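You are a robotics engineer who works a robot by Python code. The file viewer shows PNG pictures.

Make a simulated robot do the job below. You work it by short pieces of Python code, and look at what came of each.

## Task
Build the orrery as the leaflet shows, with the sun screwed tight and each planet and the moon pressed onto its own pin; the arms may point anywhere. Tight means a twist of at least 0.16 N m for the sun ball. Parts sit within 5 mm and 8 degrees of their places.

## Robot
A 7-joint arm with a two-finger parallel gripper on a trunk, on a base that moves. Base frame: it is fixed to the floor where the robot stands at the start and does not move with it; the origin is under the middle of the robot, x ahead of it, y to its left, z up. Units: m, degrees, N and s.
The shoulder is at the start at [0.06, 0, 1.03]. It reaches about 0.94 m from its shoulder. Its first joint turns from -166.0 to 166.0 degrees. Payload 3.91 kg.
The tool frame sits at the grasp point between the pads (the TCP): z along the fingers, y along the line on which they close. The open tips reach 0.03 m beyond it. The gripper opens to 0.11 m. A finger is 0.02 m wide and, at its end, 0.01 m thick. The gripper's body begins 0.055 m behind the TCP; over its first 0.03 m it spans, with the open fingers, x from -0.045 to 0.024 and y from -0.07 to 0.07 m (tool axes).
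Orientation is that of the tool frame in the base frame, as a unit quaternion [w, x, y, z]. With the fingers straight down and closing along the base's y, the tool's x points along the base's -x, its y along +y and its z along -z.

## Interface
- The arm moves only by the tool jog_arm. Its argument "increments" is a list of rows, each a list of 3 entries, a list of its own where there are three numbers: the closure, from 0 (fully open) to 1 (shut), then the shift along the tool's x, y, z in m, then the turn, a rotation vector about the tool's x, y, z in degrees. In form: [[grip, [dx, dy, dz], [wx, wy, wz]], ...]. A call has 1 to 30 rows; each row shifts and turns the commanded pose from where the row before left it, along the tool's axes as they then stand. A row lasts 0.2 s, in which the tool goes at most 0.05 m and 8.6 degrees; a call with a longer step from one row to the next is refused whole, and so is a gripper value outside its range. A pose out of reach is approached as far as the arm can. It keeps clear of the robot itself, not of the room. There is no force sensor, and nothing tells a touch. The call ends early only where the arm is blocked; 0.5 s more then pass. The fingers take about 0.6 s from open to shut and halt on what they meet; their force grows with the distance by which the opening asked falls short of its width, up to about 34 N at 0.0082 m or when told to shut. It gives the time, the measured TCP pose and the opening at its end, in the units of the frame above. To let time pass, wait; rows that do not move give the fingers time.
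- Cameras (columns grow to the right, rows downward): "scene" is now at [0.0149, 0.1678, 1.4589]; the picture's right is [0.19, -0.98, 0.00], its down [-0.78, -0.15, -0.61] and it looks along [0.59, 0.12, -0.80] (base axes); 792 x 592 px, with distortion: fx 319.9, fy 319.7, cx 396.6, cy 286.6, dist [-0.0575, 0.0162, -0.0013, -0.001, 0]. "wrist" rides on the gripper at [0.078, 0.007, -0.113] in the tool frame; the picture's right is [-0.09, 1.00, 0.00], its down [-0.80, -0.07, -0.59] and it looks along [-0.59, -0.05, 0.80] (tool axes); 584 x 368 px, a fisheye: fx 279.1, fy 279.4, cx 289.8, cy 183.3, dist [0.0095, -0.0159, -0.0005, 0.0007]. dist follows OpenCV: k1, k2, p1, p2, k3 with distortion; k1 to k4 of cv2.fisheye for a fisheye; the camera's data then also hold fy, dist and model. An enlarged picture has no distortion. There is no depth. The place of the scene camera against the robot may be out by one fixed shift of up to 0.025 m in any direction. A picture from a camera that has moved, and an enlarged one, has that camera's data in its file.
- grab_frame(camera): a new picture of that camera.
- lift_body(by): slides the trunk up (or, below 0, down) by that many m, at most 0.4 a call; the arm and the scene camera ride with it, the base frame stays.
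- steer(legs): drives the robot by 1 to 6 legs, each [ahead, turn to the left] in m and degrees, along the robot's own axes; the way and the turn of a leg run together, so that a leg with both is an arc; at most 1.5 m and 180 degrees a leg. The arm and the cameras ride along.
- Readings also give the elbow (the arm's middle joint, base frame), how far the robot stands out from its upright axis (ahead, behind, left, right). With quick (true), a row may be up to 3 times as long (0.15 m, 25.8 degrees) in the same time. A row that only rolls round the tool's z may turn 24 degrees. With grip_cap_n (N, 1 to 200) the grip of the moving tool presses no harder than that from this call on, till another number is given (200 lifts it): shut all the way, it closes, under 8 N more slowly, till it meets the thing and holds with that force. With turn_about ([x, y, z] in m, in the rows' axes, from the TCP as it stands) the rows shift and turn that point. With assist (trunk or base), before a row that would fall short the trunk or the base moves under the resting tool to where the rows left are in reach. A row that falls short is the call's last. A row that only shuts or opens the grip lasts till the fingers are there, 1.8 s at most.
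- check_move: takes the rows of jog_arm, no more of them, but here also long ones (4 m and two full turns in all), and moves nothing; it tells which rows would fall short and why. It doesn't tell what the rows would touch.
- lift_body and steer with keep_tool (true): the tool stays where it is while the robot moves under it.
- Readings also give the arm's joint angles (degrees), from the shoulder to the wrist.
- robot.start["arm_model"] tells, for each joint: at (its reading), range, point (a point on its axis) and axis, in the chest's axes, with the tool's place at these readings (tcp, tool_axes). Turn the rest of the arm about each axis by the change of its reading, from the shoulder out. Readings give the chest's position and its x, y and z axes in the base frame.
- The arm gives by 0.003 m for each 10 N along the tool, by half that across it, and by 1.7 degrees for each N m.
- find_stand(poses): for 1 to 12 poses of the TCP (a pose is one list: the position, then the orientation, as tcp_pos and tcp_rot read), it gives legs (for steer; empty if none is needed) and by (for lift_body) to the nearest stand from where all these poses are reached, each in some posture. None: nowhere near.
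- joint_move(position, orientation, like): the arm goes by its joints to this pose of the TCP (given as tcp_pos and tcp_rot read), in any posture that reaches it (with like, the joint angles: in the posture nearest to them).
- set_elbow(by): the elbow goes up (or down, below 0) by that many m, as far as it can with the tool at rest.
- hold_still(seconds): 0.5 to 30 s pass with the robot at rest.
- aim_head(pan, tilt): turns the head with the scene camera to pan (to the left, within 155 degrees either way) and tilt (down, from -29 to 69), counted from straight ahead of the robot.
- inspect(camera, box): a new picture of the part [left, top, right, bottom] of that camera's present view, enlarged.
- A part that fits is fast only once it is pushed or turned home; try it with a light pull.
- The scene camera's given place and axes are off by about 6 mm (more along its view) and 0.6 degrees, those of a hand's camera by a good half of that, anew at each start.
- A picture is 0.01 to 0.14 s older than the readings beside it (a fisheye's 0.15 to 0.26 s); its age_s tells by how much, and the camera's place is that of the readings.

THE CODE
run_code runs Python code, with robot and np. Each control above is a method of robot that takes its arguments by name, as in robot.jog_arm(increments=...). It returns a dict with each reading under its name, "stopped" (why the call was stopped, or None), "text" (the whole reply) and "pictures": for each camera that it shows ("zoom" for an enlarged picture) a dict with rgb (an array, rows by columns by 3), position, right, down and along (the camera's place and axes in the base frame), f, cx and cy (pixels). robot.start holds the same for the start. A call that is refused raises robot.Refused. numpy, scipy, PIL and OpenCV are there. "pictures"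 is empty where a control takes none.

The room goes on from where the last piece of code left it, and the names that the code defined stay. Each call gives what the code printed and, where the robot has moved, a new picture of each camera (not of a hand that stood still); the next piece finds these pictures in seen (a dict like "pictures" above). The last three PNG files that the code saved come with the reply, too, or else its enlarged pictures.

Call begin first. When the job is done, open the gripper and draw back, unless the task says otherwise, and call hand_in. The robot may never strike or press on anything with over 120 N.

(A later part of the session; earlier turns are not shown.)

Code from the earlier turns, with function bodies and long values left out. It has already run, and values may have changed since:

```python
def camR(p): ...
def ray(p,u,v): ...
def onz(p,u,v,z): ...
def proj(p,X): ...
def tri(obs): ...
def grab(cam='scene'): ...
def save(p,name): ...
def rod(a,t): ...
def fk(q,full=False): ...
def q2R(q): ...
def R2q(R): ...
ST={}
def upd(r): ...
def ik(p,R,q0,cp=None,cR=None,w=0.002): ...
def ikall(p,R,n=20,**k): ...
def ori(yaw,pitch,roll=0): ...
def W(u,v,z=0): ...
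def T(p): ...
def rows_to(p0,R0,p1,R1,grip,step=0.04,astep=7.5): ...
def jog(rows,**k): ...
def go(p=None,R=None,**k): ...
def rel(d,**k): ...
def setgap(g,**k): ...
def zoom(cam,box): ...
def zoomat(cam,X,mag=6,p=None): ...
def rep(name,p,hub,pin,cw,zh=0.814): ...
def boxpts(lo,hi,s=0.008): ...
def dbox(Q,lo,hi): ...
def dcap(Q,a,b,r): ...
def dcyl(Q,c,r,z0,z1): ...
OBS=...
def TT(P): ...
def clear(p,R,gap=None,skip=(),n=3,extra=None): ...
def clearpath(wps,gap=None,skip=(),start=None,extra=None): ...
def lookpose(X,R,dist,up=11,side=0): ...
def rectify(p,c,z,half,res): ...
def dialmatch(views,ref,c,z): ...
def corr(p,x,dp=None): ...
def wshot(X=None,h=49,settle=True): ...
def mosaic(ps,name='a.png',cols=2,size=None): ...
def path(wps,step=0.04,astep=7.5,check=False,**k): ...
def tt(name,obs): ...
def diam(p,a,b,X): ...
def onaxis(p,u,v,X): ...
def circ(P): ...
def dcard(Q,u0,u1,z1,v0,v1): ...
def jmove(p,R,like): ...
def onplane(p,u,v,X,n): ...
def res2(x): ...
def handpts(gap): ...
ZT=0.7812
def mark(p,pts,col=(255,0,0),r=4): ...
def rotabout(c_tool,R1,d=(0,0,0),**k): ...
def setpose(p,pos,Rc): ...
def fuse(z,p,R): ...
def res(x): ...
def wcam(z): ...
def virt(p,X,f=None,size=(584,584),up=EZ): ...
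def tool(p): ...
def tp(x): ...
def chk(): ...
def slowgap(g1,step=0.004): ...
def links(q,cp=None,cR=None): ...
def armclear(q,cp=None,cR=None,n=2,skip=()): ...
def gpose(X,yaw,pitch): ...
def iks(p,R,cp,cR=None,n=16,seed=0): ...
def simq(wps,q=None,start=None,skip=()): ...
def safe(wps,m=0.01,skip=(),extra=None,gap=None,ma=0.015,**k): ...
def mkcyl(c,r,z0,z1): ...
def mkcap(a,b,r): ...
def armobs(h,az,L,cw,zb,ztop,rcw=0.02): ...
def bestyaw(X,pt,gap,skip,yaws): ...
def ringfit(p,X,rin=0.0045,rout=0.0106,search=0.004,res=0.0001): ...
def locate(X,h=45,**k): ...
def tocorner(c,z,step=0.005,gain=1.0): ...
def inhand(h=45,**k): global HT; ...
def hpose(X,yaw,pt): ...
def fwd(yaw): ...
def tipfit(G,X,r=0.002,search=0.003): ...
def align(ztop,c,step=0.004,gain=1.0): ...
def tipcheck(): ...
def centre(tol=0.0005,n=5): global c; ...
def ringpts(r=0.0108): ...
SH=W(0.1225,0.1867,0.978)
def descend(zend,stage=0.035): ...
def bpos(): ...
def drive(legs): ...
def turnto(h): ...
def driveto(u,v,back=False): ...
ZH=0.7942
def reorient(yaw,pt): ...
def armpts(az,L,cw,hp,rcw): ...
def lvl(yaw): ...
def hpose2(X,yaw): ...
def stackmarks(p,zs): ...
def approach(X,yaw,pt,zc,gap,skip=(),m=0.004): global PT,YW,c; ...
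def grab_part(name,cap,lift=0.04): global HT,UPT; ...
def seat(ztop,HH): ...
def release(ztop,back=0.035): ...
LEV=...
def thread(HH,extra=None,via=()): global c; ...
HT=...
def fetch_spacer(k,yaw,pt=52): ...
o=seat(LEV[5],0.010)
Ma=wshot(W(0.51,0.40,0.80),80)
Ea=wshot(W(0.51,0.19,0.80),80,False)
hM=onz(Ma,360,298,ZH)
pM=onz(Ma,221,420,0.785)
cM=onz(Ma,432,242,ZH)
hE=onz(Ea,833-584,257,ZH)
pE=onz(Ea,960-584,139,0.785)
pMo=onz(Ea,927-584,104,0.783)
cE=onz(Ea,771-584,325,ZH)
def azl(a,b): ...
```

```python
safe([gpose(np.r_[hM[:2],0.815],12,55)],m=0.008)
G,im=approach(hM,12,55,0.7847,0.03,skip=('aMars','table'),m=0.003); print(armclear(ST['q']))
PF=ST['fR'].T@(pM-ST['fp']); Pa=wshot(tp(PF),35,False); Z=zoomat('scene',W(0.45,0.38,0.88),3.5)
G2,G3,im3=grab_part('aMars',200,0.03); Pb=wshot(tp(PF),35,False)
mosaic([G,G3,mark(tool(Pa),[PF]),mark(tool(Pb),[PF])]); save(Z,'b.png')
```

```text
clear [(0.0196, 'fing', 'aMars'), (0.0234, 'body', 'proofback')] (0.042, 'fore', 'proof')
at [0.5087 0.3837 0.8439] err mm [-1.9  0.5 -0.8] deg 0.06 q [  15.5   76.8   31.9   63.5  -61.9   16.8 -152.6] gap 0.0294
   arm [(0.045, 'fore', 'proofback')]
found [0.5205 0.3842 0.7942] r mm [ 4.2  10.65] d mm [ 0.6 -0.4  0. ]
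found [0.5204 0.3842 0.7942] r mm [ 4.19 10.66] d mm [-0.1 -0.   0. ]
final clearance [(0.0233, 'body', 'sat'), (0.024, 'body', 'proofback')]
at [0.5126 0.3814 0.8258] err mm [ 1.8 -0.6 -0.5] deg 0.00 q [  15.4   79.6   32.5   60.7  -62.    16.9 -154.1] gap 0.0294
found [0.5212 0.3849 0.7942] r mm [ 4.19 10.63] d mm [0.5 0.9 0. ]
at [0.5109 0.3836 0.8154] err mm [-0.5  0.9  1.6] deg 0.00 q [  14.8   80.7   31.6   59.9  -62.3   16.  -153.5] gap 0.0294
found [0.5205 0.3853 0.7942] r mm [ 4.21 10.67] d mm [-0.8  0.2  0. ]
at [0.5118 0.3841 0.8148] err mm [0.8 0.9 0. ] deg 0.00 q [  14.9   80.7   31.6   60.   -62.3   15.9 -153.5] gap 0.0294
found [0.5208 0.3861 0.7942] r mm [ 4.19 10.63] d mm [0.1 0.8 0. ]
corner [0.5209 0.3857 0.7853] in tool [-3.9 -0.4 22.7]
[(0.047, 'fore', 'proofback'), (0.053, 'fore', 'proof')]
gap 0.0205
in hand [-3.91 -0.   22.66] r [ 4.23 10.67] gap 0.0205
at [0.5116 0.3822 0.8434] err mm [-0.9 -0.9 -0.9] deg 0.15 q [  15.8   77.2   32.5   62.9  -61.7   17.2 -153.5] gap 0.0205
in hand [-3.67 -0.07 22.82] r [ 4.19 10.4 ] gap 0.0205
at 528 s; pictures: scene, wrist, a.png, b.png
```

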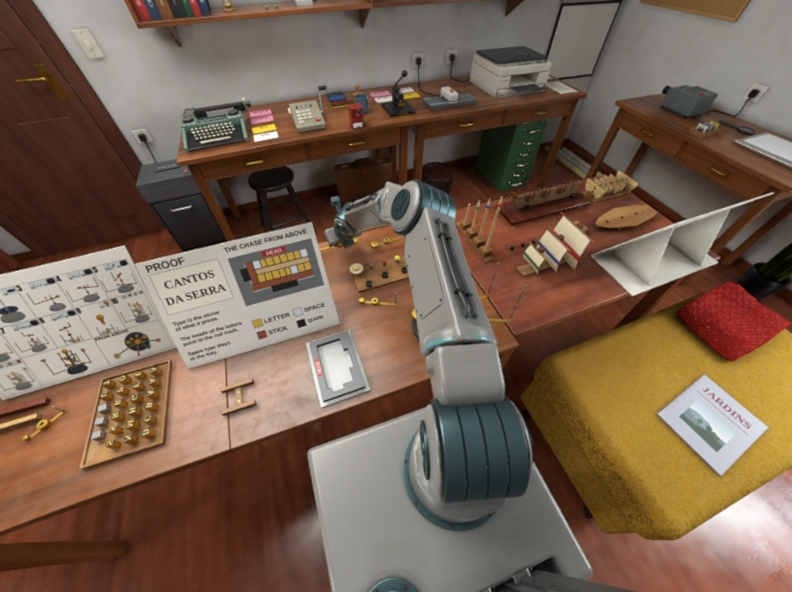

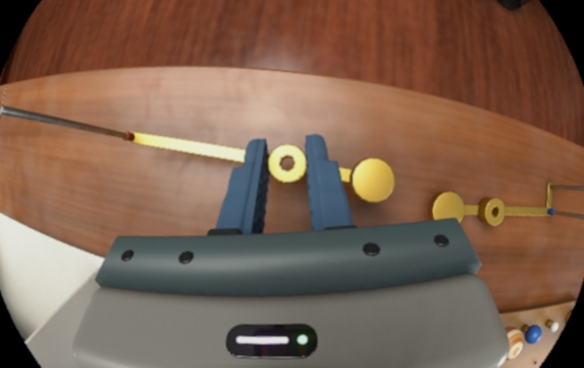

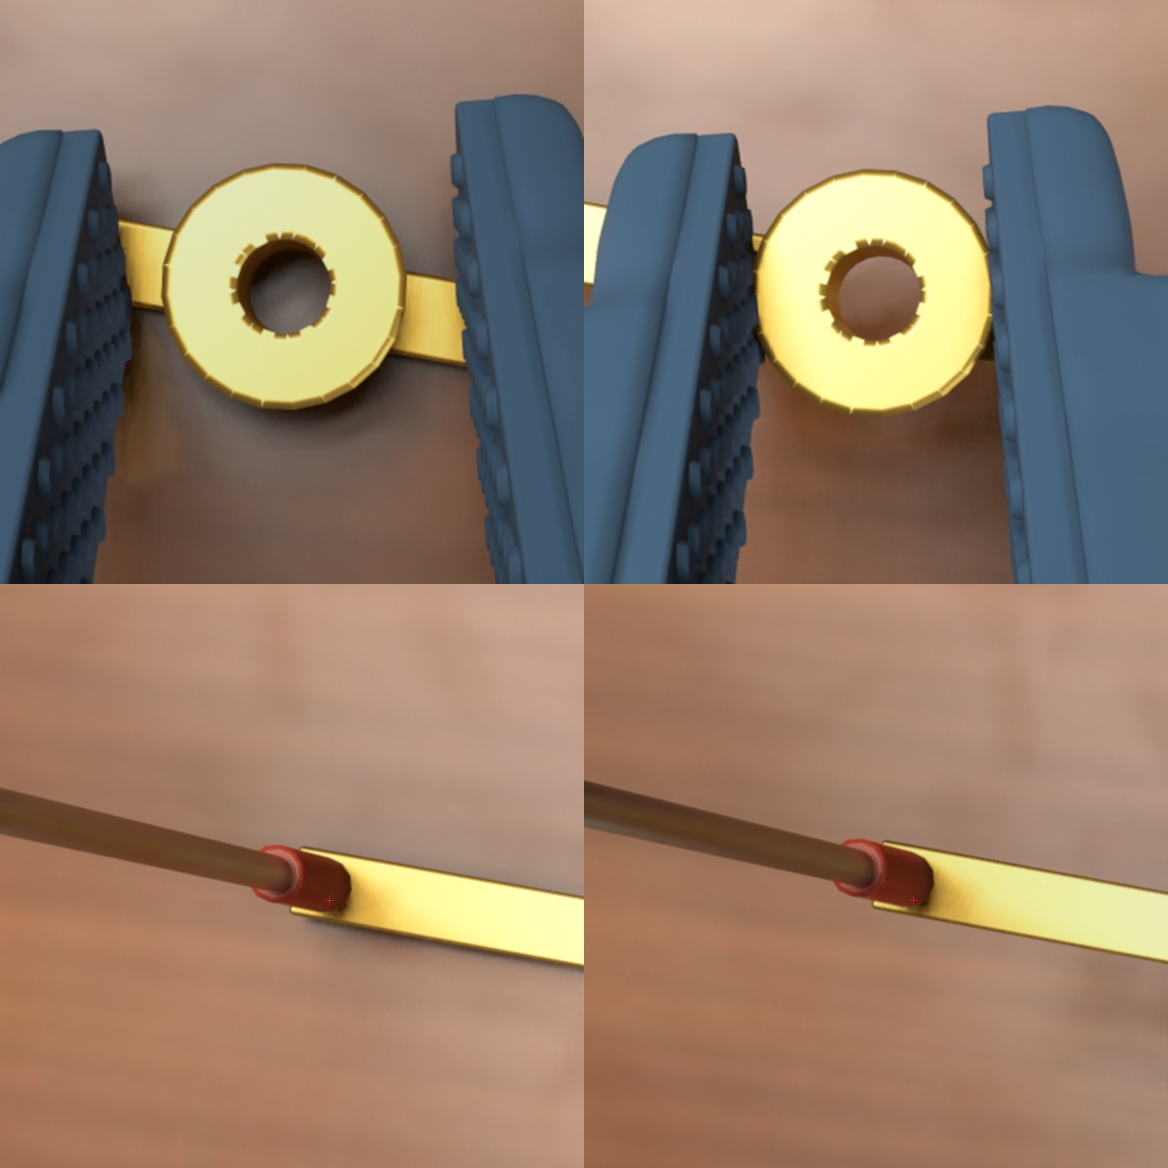

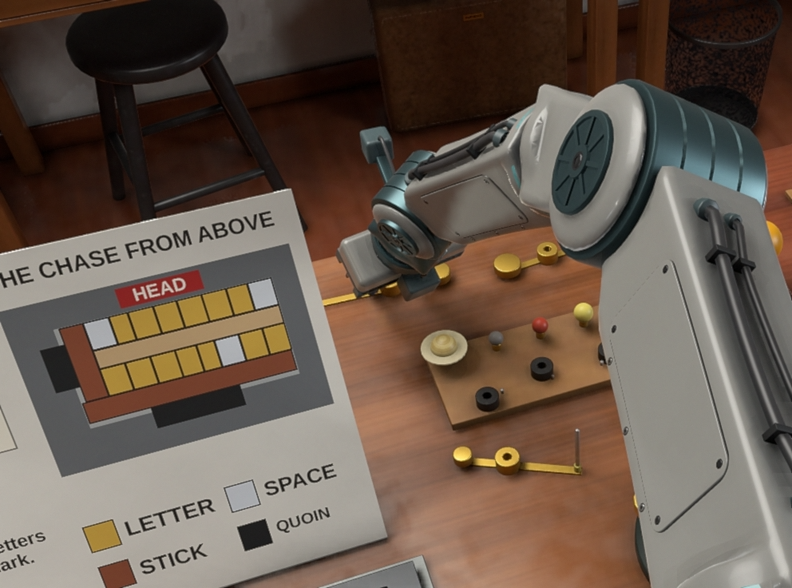

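```python
HELD=armpts(88.2,0.11,0.05,0.113,0.0135)
safe([hpose2(np.r_[hM[:2],0.95],12),hpose2(W(0.48,0.28,1.08),0),hpose2(W(0.38,0.25,1.09),-40)],extra=HELD,m=0.015,step=0.03,astep=5)
drive([[-0.11,0]])
YS=-90; out=thread(0.014,extra=HELD,via=[hpose2(W(0.2,0.22,1.07),-75)]); Pb=wshot(tp(PF),35,False)
mosaic([mark(tool(Pb),[PF])]+out,cols=3,size=(450,450))
```

```text
clear [(0.024, 'body', 'proofback'), (0.04, 'held', 'table')] (0.043, 'fore', 'proof')
at [0.3701 0.2561 1.1098] err mm [-2.  -0.9 -1. ] deg 0.41 q [ 16.8  32.6  19.4  96.5 -58.1  36.1 -99.5] gap 0.0205
   arm [(0.198, 'fore', 'proofback')]
base (array([-0.4205,  0.3602]), np.float64(-0.46448184176040286))
clear [(0.0145, 'held', 'shaft'), (0.0227, 'fing', 'shaft')] (0.141, 'fore', 'proofback')
at [0.1231 0.2149 1.0206] err mm [ 1.2 -1.6 -1.2] deg 0.14 q [  7.1  34.7   5.5 109.2 -54.4  49.3 -51.5] gap 0.0205
   arm [(0.142, 'fore', 'proofback')]
tip [0.1228 0.1868 0.978 ] [0.002 0.002] [0.2145 0.1788 0.    ] tilt [0.0683 0.0242]
at [0.1227 0.1966 1.0182] err mm [0.2 0.6 2. ] deg 0.00 q [  8.7  35.2   4.6 109.1 -55.3  47.7 -52.6] gap 0.0205
by reading [-0.1978 -0.0593]
at [0.1232 0.1981 1.0037] err mm [ 0.1  1.2 -0.7] deg 0.00 q [  8.1  36.8   4.  109.2 -56.4  46.5 -50.7] gap 0.0205
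tip [0.1225 0.187  0.978 ] r [1.99 1.99] tip-hole mm [ 0.03 -1.26 -4.96]
at [0.1235 0.1974 1.0036] err mm [ 0.7  0.3 -0.3] deg 0.00 q [  8.2  36.7   4.  109.3 -56.4  46.5 -50.8] gap 0.0205
tip [0.1229 0.1867 0.978 ] r [2. 2.] tip-hole mm [-0.18 -0.32 -5.5 ]
tip [0.1229 0.1867 0.978 ] r [2. 2.] tip-hole mm [-0.16 -0.32 -5.5 ]
at 542 s; pictures: scene, wrist, a.png
```

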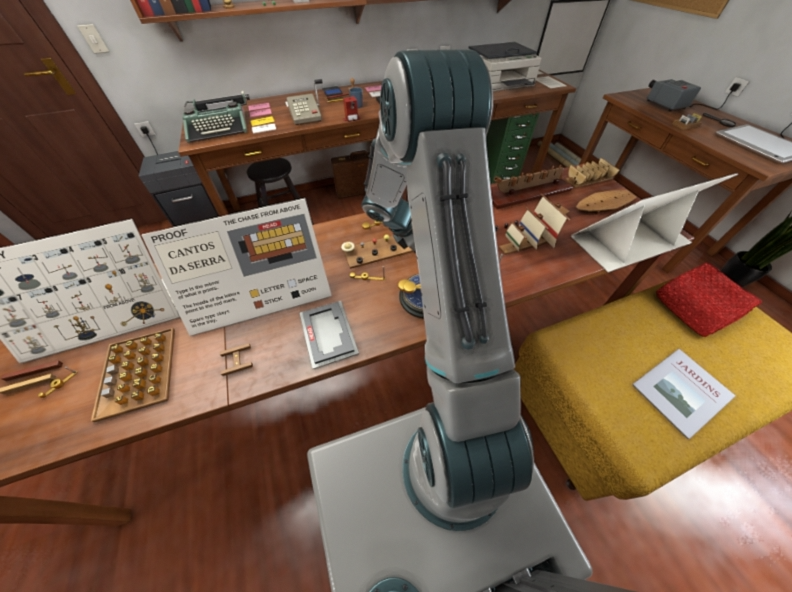

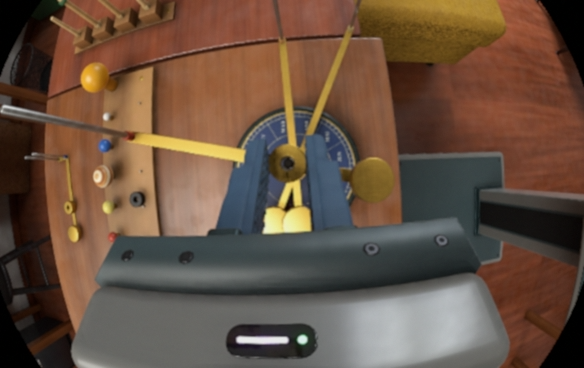

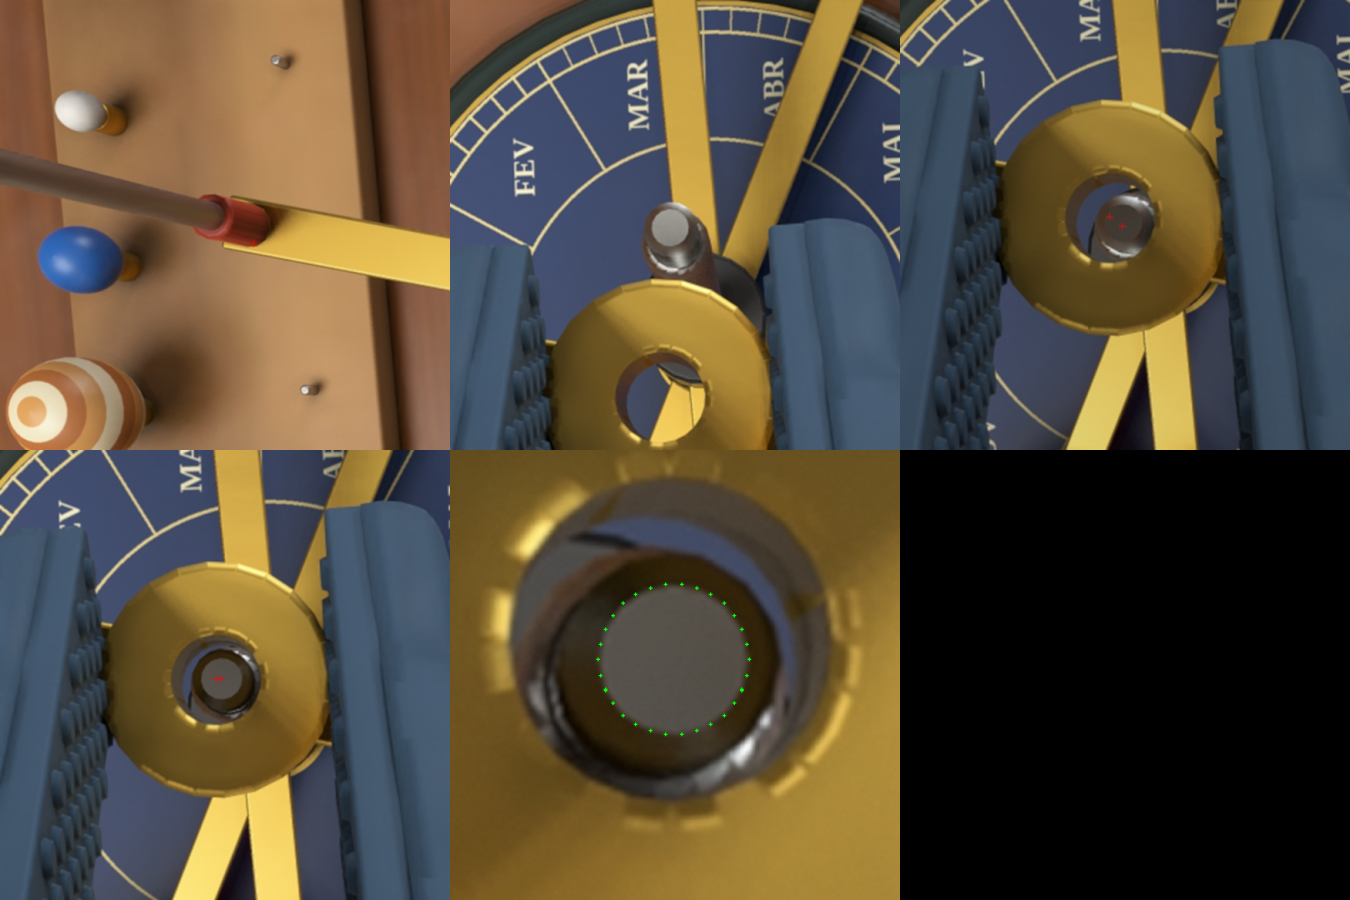

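```python
wp=[(ST['p']+[0,0,LEV[6]-tp(HT)[2]],None)]; print(clearpath(wp,skip=('stack',('held','shaft')),extra=HELD),simq(wp))
o=seat(LEV[6],0.014); o.append(release(LEV[6])); mosaic(o,cols=3,size=(500,500))
OBS['aMars']=armobs(T(SH),-14,0.11,0.05,LEV[5],0.987,0.0135); OBS['stack']=mkcyl(T(SH),0.011,0.81,LEV[6])
```

```text
[(0.005, 'fing', 'shaft'), (0.0088, 'held', 'aJup'), (0.0133, 'fing', 'aJup'), (0.0188, 'body', 'shaft')] (array([  5.,  49.,   0., 107., -64.,  40., -39.]), (0.101, 'fore', 'shaft'))
at [0.1232 0.1971 0.989 ] err mm [-0.5 -0.5  0.9] deg 0.11 q [  7.5  38.5   3.3 109.2 -57.6  45.5 -48.9] gap 0.0205
after shoulder: shift in hand mm [0.   0.05 0.  ] hole [0.1227 0.1867 0.9684]
at [0.1229 0.1961 0.9616] err mm [ 0.1 -1.1 -0.6] deg 0.00 q [  6.6  41.7   2.1 109.  -59.7  43.3 -45.6] gap 0.0205
   hole [0.1231 0.1862 0.941 ] off [ 0.7 -0.3] [(0.124, 'fore', 'proofback')]
at [0.1233 0.1962 0.9354] err mm [ 0.7  0.1 -0. ] deg 0.16 q [  6.6  44.9   2.2 108.6 -62.5  42.  -42. ] gap 0.0204
   hole [0.1231 0.1866 0.9151] off [0.6 0. ] [(0.115, 'fore', 'proofback')]
at [0.123  0.1973 0.9093] err mm [-0.4  1.   0.8] deg 0.00 q [  5.6  48.2   0.8 108.  -64.6  40.1 -38.7] gap 0.0204
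   hole [0.1222 0.187  0.8888] off [-0.4  0.2] [(0.103, 'fore', 'shaft')]
gap 0.0296
at [0.1223 0.2326 0.9438] err mm [-0.5 -0.9 -0. ] deg 0.00 q [  3.5  43.7   3.5 109.4 -60.4  44.4 -40.5] gap 0.0296
at [0.1223 0.2624 0.9446] err mm [ 0.1 -0.2  0.8] deg 0.00 q [  0.7  43.8   4.6 109.2 -58.8  46.4 -38.7] gap 0.0296
at 555 s; pictures: scene, wrist, a.png
```

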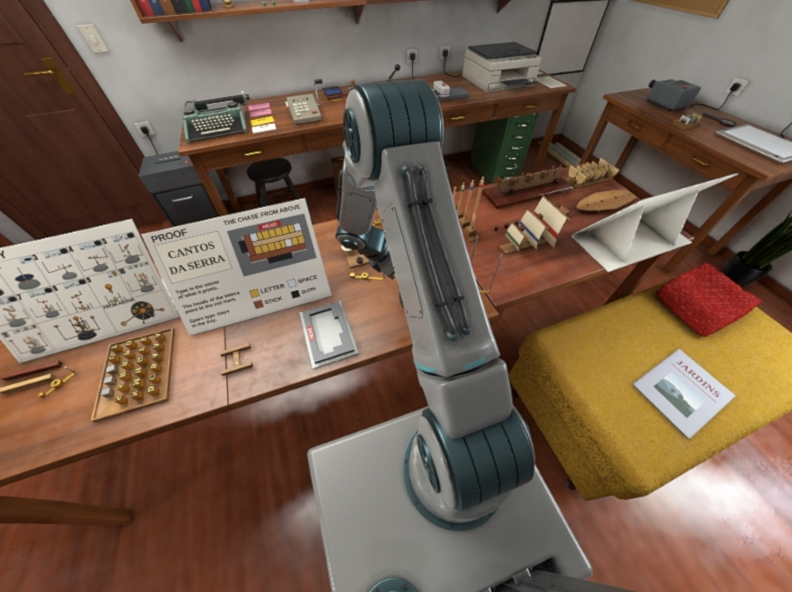

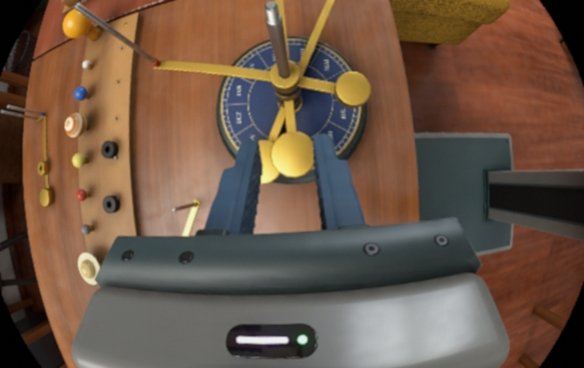

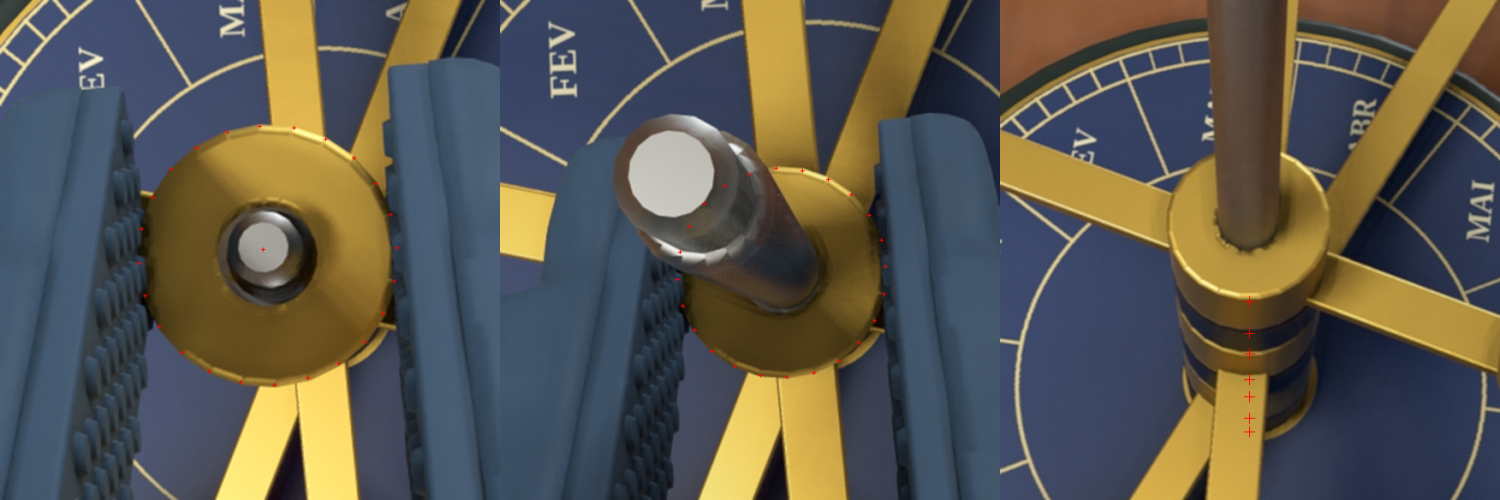

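```python
o=fetch_spacer(3,-57)
YS=-60; out=thread(0.010,via=[hpose2(W(0.34,0.22,1.05),-60)])
mosaic(o+out,cols=3,size=(450,450))
```

```text
gap 0.0288
clear [(0.0486, 'fing', 'shaft'), (0.0518, 'body', 'aMars')] (0.073, 'fore', 'proofback')
at [0.3436 0.2188 0.9304] err mm [ 0.3 -1.1  1.2] deg 0.29 q [  7.6  62.7   8.6  70.3 -65.3  40.9 -78.9] gap 0.0288
   arm [(0.084, 'fore', 'proofback')]
clear [(0.0207, 'fing', 'venus'), (0.0212, 'fing', 'sp3')] (0.078, 'fore', 'proofback')
at [0.3446 0.2219 0.8506] err mm [ 0.4  2.2 -0.6] deg 0.43 q [  5.3  71.1   5.2  66.6 -68.3  36.8 -73.3] gap 0.0288
   arm [(0.076, 'fore', 'proofback')]
found [0.3496 0.2105 0.8005] r mm [ 4.38 10.62] d mm [-0.3  0.1  0. ]
at [0.3436 0.2201 0.8498] err mm [-0.4 -1.7 -1. ] deg 0.37 q [  5.6  71.    5.4  66.7 -67.9  36.7 -73.2] gap 0.0288
found [0.3492 0.2105 0.8005] r mm [ 4.71 10.79] d mm [-0.3 -0.2  0. ]
final clearance [(0.0116, 'fing', 'venus'), (0.0137, 'fing', 'peg3')]
at [0.3427 0.2194 0.8334] err mm [-0.1 -0.5  1.4] deg 0.00 q [  5.3  73.1   4.6  65.4 -68.4  35.9 -72.1] gap 0.0288
found [0.3498 0.2103 0.8005] r mm [ 4.5  10.64] d mm [0.6 0.  0. ]
at [0.3429 0.2202 0.823 ] err mm [0.  0.6 0.4] deg 0.00 q [  5.8  74.7   5.7  64.4 -70.1  36.3 -71.2] gap 0.0288
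found [0.3491 0.2104 0.8005] r mm [ 4.49 10.59] d mm [-0.8 -0.1  0. ]
corner [0.3491 0.2109 0.7942] in tool [-4.8  0.2 25.2]
[(0.077, 'fore', 'proof'), (0.079, 'fore', 'proofback')]
gap 0.0204
in hand [-4.84 -0.06 25.22] r [ 4.47 10.65] gap 0.0203
at [0.3437 0.2206 0.8626] err mm [ 0.3  0.4 -0.3] deg 0.00 q [  6.3  69.8   6.6  67.6 -68.6  37.5 -73.5] gap 0.0203
in hand [-5.11 -0.06 25.01] r [ 4.32 10.85] gap 0.0203
clear [(0.0218, 'fing', 'shaft'), (0.0392, 'fing', 'venus')] (0.076, 'fore', 'proofback')
at [0.1057 0.2148 1.0205] err mm [-1.3  0.8  0.6] deg 0.23 q [  8.6  27.9   4.4 125.2 -86.5  32.  -46.8] gap 0.0203
   arm [(0.186, 'fore', 'proofback')]
tip [0.1227 0.1869 0.978 ] [0.002 0.002] [0.1467 0.2635 0.    ] tilt [0.1457 0.2142]
at [0.1183 0.1966 1.0142] err mm [ 1.2  0.5 -0.8] deg 0.00 q [ 10.2  29.8   3.4 122.6 -87.3  30.5 -48.5] gap 0.0203
by reading [-1.0195  0.0628]
at [0.1167 0.1954 1.0033] err mm [-1.2 -1.5  1.5] deg 0.00 q [  9.8  31.5   2.9 122.7 -90.2  30.3 -45. ] gap 0.0203
tip [0.1221 0.1862 0.978 ] r [2.03 2.03] tip-hole mm [-0.44  0.67 -1.86]
at [0.1166 0.1956 1.0034] err mm [ 0.4 -0.4  0. ] deg 0.00 q [  9.8  31.5   2.9 122.7 -90.2  30.3 -45. ] gap 0.0203
tip [0.1221 0.1861 0.978 ] r [2.03 2.03] tip-hole mm [-0.38  0.66 -1.86]
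at [0.1163 0.1963 1.0016] err mm [-0.2  0.2 -1.8] deg 0.00 q [  9.7  31.5   2.9 122.8 -90.2  30.4 -44.9] gap 0.0203
tip [0.122  0.1862 0.978 ] r [2.02 2.02] tip-hole mm [-0.09  0.18 -0.81]
tip [0.1225 0.1865 0.978 ] r [2.04 2.04] tip-hole mm [ 0.03  0.13 -1.81]
at 580 s; pictures: scene, wrist, a.png
```

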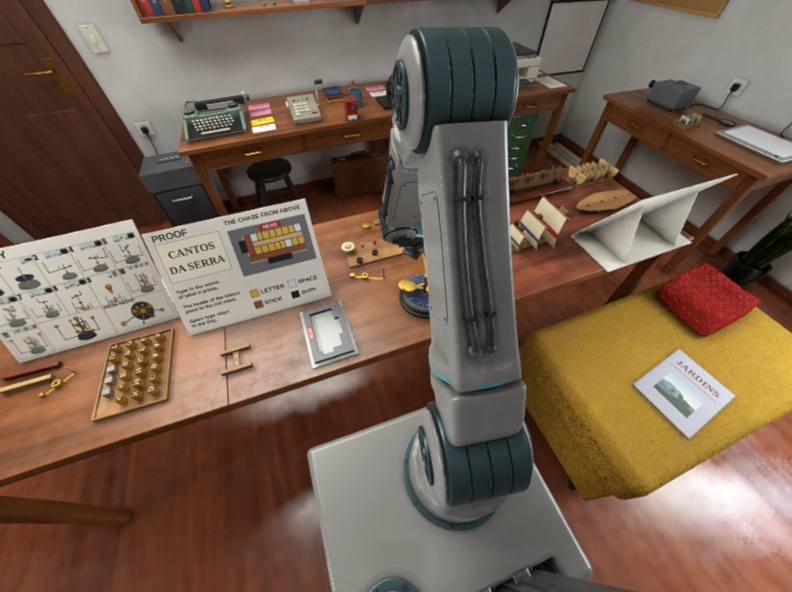

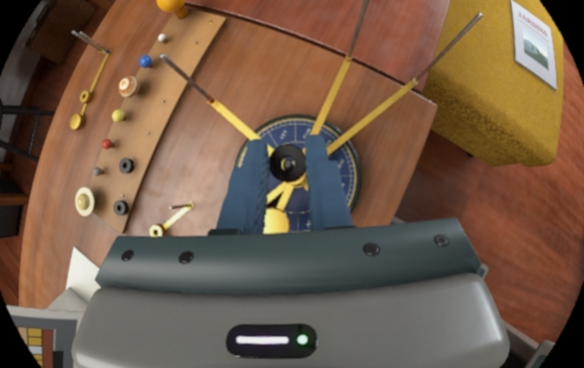

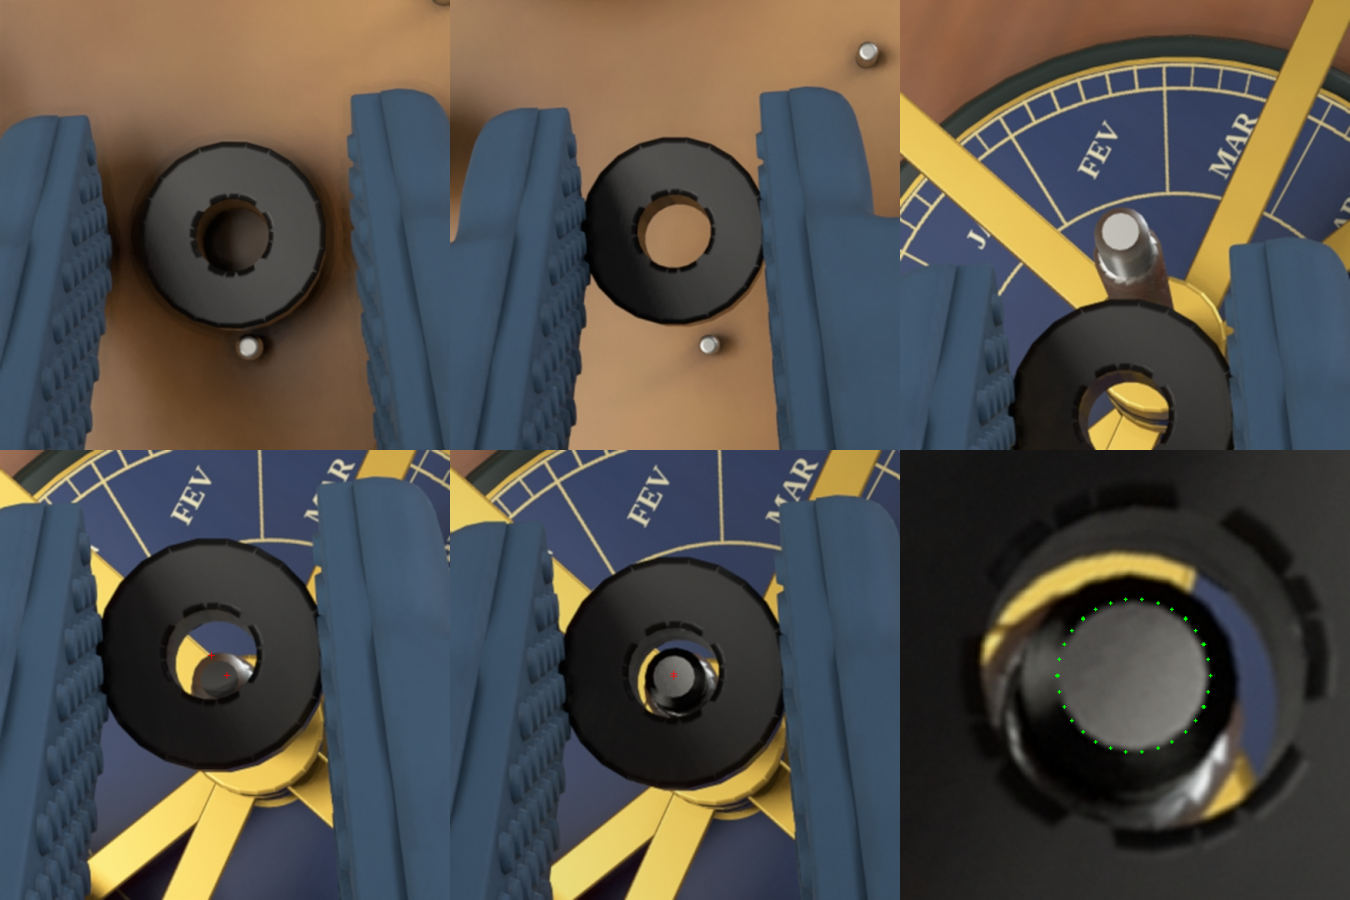

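```python
o=seat(LEV[7],0.010); o.append(release(LEV[7])); OBS['stack']=mkcyl(T(SH),0.011,0.81,LEV[7])
safe([(np.r_[ST['p'][:2],1.10],None),gpose(W(0.33,0.24,1.06),-48,55)],m=0.015)
drive([[0.11,0]]); print(T(ST['p']),armclear(ST['q']))
wp=[gpose(np.r_[hE[:2],0.95],-46,55),gpose(np.r_[hE[:2],0.7845],-46,55)]
print(simq(wp),clear(*wp[-1],0.03,skip=('aEarth','table'),n=3),path(wp,check=True))
safe([wp[0],gpose(np.r_[hE[:2],0.85],-46,55)],m=0.015)
mosaic(o,cols=3,size=(500,500))
```

```text
at [0.1177 0.1959 0.9865] err mm [ 1.6  0.1 -0.1] deg 0.00 q [  9.3  33.5   2.5 122.7 -93.6  30.3 -40.9] gap 0.0203
after shoulder: shift in hand mm [0.03 0.26 0.  ] hole [0.1227 0.1868 0.9642]
at [0.1169 0.1959 0.9544] err mm [-0.7 -0.1  0.8] deg 0.15 q [   9.    38.1    2.2  122.5 -101.1   30.9  -32.3] gap 0.0203
   hole [0.123  0.1867 0.9312] off [0.5 0.1] [(0.135, 'fore', 'shaft')]
at [0.1173 0.1966 0.9211] err mm [0.2 0.  0.4] deg 0.15 q [   9.3   43.     2.5  121.5 -107.2   32.   -25.5] gap 0.0203
   hole [0.123  0.187  0.8996] off [0.5 0.4] [(0.114, 'fore', 'shaft')]
gap 0.0305
at [0.0983 0.2269 0.9559] err mm [-1.3 -0.4 -0.5] deg 0.00 q [   6.4   36.5    3.7  126.4 -100.7   33.3  -28.7] gap 0.0305
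at [0.0838 0.2539 0.9576] err mm [0.1 1.1 1.7] deg 0.00 q [  3.9  35.5   5.2 129.2 -99.7  35.4 -25.9] gap 0.0305
clear [(0.0492, 'fing', 'shaft'), (0.0593, 'fing', 'aMars')] (0.161, 'fore', 'proofback')
at [0.3219 0.2459 1.09  ] err mm [-1.1 -1.8  0.3] deg 0.15 q [ 12.8  44.2  17.5  78.9 -55.5  45.4 -99.1] gap 0.0305
   arm [(0.178, 'fore', 'proofback')]
base (array([-0.3112,  0.3606]), np.float64(-0.4534206452315459))
[0.4297 0.2458 1.0889] [(0.172, 'fore', 'proof'), (0.177, 'fore', 'proofback')]
(array([  8.,  82.,  11.,  49., -62.,  35., -96.]), (0.088, 'fore', 'proof')) [(0.0177, 'body', 'venus'), (0.0355, 'body', 'mars'), (0.0374, 'body', 'jup')] every row is in reach
clear [(0.0544, 'fing', 'aEarth'), (0.0647, 'fing', 'aMoonpin')] (0.09, 'fore', 'proof')
at [0.5035 0.2269 0.8793] err mm [ 0.9  1.8 -0.4] deg 0.30 q [  8.9  73.9  12.   54.  -59.3  37.8 -98.6] gap 0.0305
   arm [(0.088, 'fore', 'proof')]
at 597 s; pictures: scene, wrist, a.png
```

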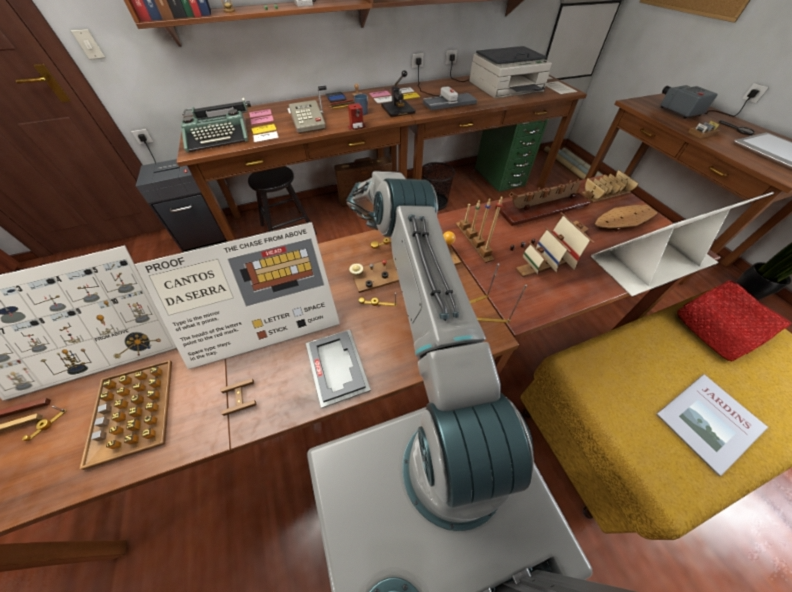

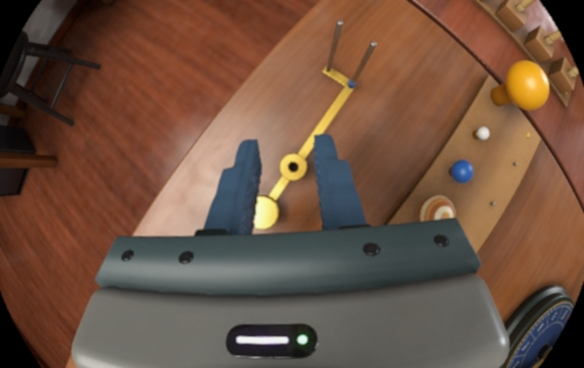

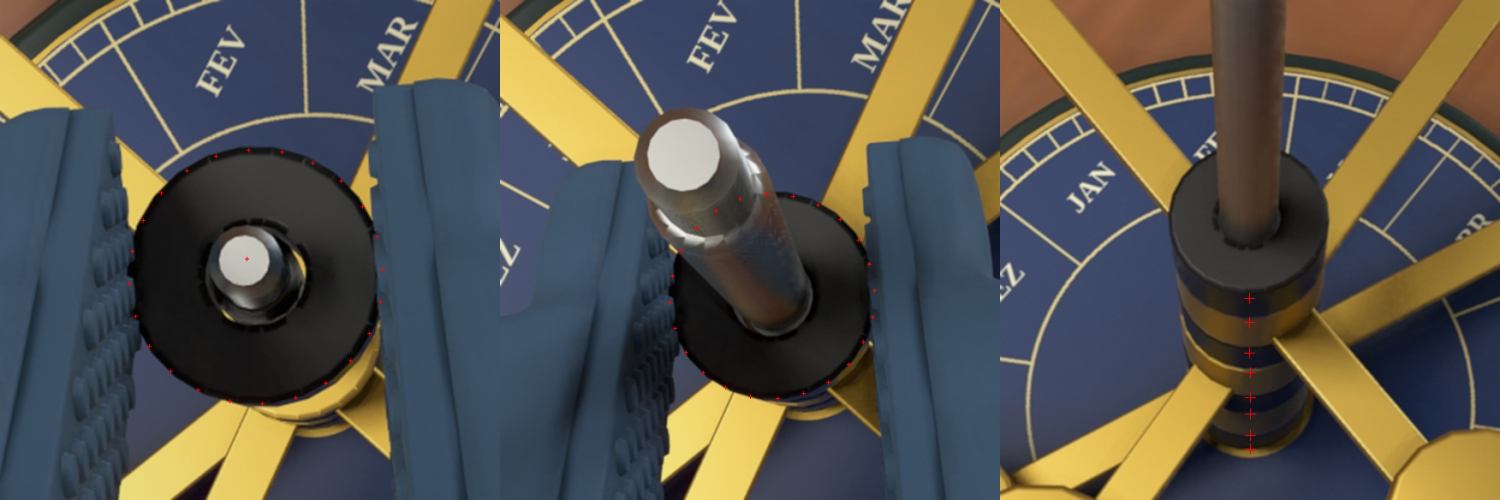

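```python
Gp=wshot(pE+[0,0,0.04],70,False)
safe([gpose(np.r_[hE[:2],0.815],-46,55)],m=0.008)
G,im=approach(hE,-46,55,0.7847,0.03,skip=('aEarth','table'),m=0.003); print(armclear(ST['q']))
PF=ST['fR'].T@(pE-ST['fp']); Pa=wshot(tp(PF),45,False)
G2,G3,im3=grab_part('aEarth',200,0.03); OBS.pop('aMoonpin'); Pb=wshot(tp(PF),45,False)
mosaic([G,G3,mark(tool(Pa),[PF]),mark(tool(Pb),[PF])]); save(Gp,'b.png')
```

```text
clear [(0.0197, 'fing', 'aEarth'), (0.0332, 'fing', 'table')] (0.087, 'fore', 'proof')
at [0.502  0.2255 0.8467] err mm [-0.1  0.1  2. ] deg 0.22 q [  8.5  77.5  10.7  52.2 -60.1  35.5 -97. ] gap 0.0305
   arm [(0.089, 'fore', 'proof')]
found [0.5095 0.2186 0.7942] r mm [ 4.27 10.47] d mm [0.5 0.4 0. ]
found [0.5094 0.2186 0.7942] r mm [ 4.27 10.48] d mm [-0.1  0.   0. ]
final clearance [(0.0181, 'body', 'venus'), (0.0358, 'body', 'mars')]
at [0.5021 0.2238 0.8269] err mm [ 0.8 -1.8 -0.1] deg 0.11 q [  8.1  79.8  10.1  50.6 -60.3  34.8 -96.4] gap 0.0305
found [0.5093 0.2182 0.7942] r mm [ 4.23 10.68] d mm [ 0.  -0.4  0. ]
at [0.5018 0.2251 0.8132] err mm [-0.8  0.6 -1. ] deg 0.11 q [  8.   81.6   9.9  48.8 -60.3  34.6 -96.5] gap 0.0305
found [0.509  0.219  0.7942] r mm [ 4.07 10.27] d mm [-0.5  0.7  0. ]
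corner [0.5091 0.2183 0.784 ] in tool [-3.6 -0.5 21.3]
[(0.09, 'fore', 'proof'), (0.097, 'fore', 'proofback')]
gap 0.0206
in hand [-3.82  0.03 21.13] r [ 4.24 10.56] gap 0.0206
at [0.5031 0.2243 0.8434] err mm [ 1.6 -0.5  0.1] deg 0.34 q [  8.4  77.7  10.4  52.1 -59.7  35.4 -97.3] gap 0.0206
in hand [-3.73 -0.28 21.19] r [ 4.47 10.47] gap 0.0206
at 606 s; pictures: scene, wrist, a.png, b.png
```

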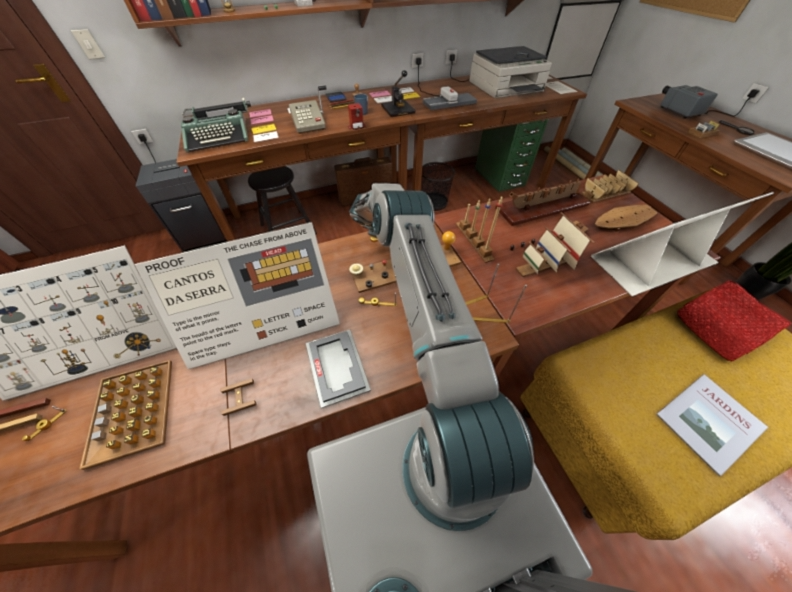

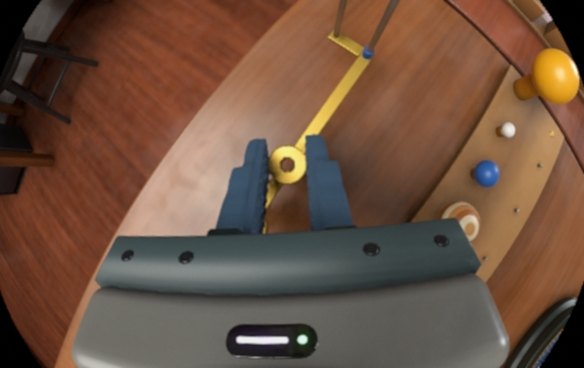

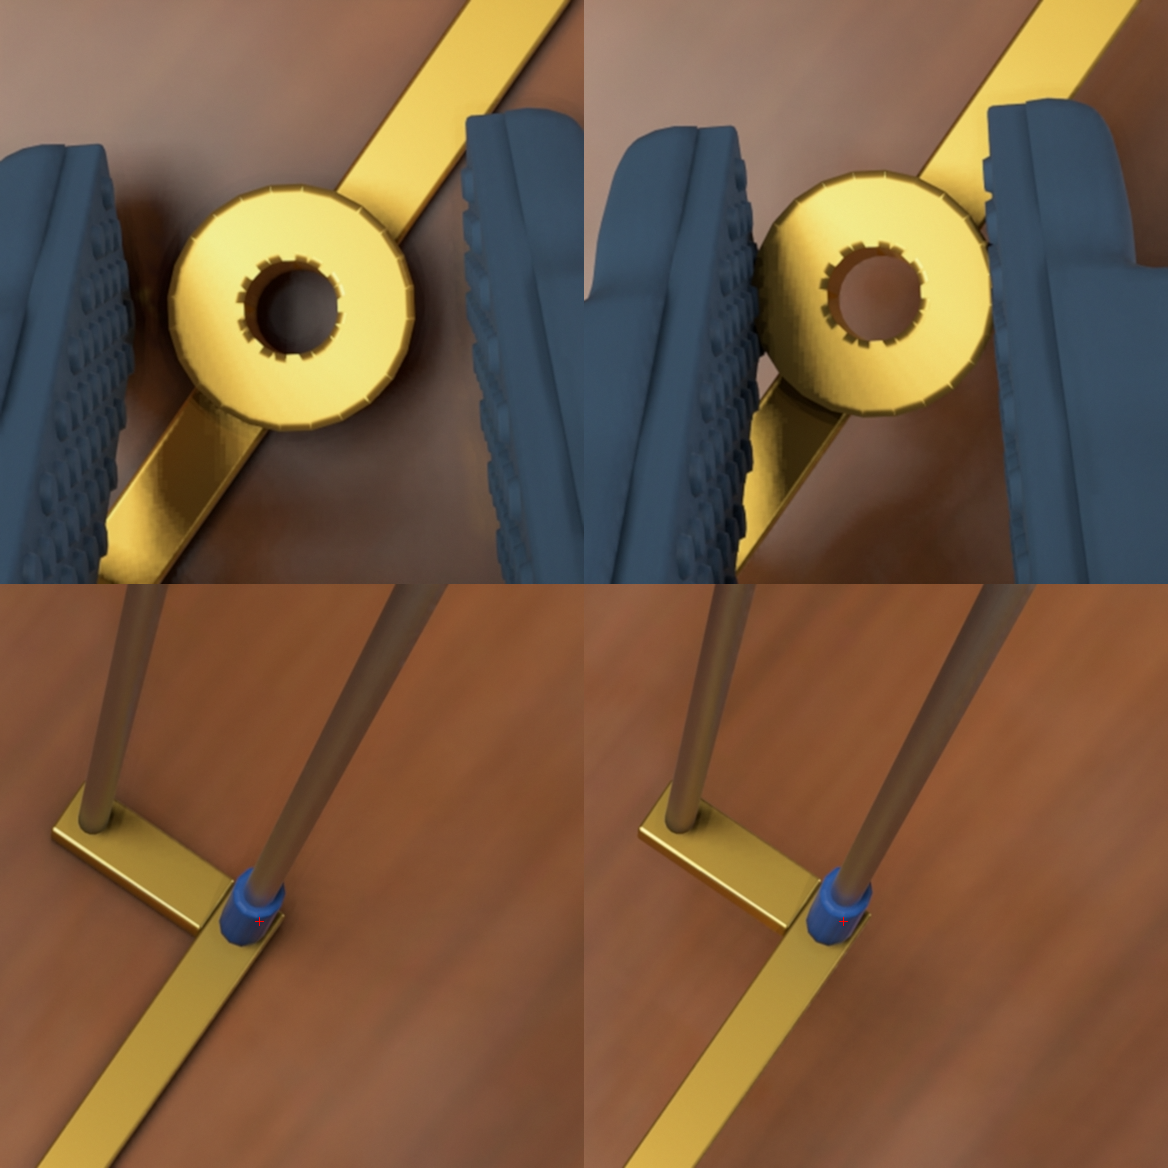

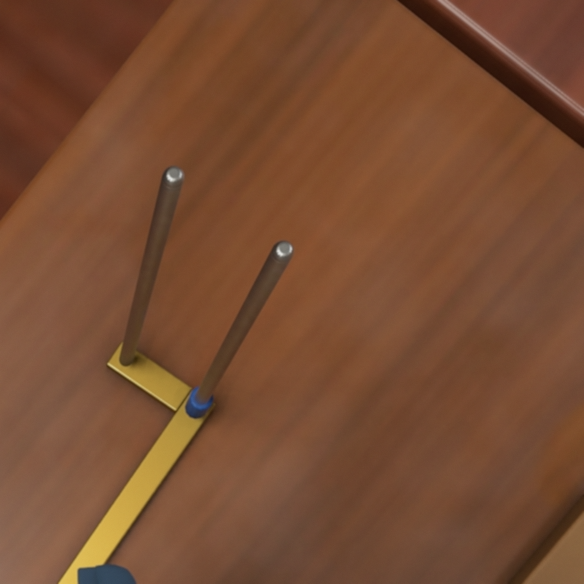

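```python
HT=np.array([-3.78,-0.02,21.16])/1000
HELD=armpts(-86,0.0864,0.045,0.088,0.015); HELD=np.vstack([HELD,(np.array([tp(HT)+fwd(-70.2)*0.0903+[0,0,z] for z in np.linspace(-0.014,0.075,12)])-ST['fp'])@ST['fR']])
safe([hpose2(np.r_[hE[:2],0.95],-46),hpose2(W(0.42,0.24,1.08),-42)],extra=HELD,m=0.015,step=0.03,astep=5)
drive([[-0.11,0]])
YS=-28; out=thread(0.014,extra=HELD); Pb=wshot(tp(PF),45,False)
mosaic([mark(tool(Pb),[PF])]+out,cols=3,size=(450,450))
wp=[(ST['p']+[0,0,LEV[8]-tp(HT)[2]],None)]; print(clearpath(wp,skip=('stack','shaft'),extra=HELD),simq(wp),path(wp,check=True))
```

```text
clear [(0.0416, 'held', 'table'), (0.0448, 'fing', 'table')] (0.09, 'fore', 'proof')
at [0.4097 0.2465 1.0987] err mm [-3.6 -0.5 -0.8] deg 0.38 q [  15.6   39.4   18.8   86.7  -56.8   39.3 -101.7] gap 0.0206
   arm [(0.188, 'fore', 'proof')]
base (array([-0.4189,  0.3606]), np.float64(-0.45895109904100195))
clear [(0.0103, 'held', 'shaft'), (0.0212, 'fing', 'shaft')] (0.191, 'fore', 'proofback')
at [0.0976 0.2014 1.0199] err mm [ 0.4  1.3 -0.6] deg 0.32 q [  31.4   24.8   17.4  131.7 -128.6   16.6  -44.4] gap 0.0206
   arm [(0.198, 'fore', 'shaft')]
tip [0.1229 0.1869 0.978 ] [0.002 0.002] [0.3846 0.2786 0.    ] tilt [0.1075 0.2307]
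at [0.1135 0.1906 1.0153] err mm [-1.  -1.4 -0. ] deg 0.16 q [  30.2   27.    15.4  128.3 -127.    15.4  -46.8] gap 0.0206
by reading [0.1754 0.079 ]
at [0.1147 0.1917 1.0033] err mm [0.6 0.5 0.7] deg 0.16 q [  32.    29.2   17.7  128.4 -130.    17.7  -44.3] gap 0.0206
tip [0.1227 0.1871 0.978 ] r [2.02 2.02] tip-hole mm [ 0.18 -0.38 -4.64]
tip [0.1228 0.1871 0.978 ] r [2.02 2.02] tip-hole mm [ 0.22 -0.39 -4.64]
[(0.0106, 'held', 'aMars'), (0.0138, 'fing', 'aMars'), (0.0346, 'held', 'aJup'), (0.0378, 'fing', 'aJup')] (array([  37.,   42.,   23.,  127., -142.,   29.,  -37.]), (0.116, 'fore', 'shaft')) every row is in reach
at 617 s; pictures: scene, wrist, a.png
```

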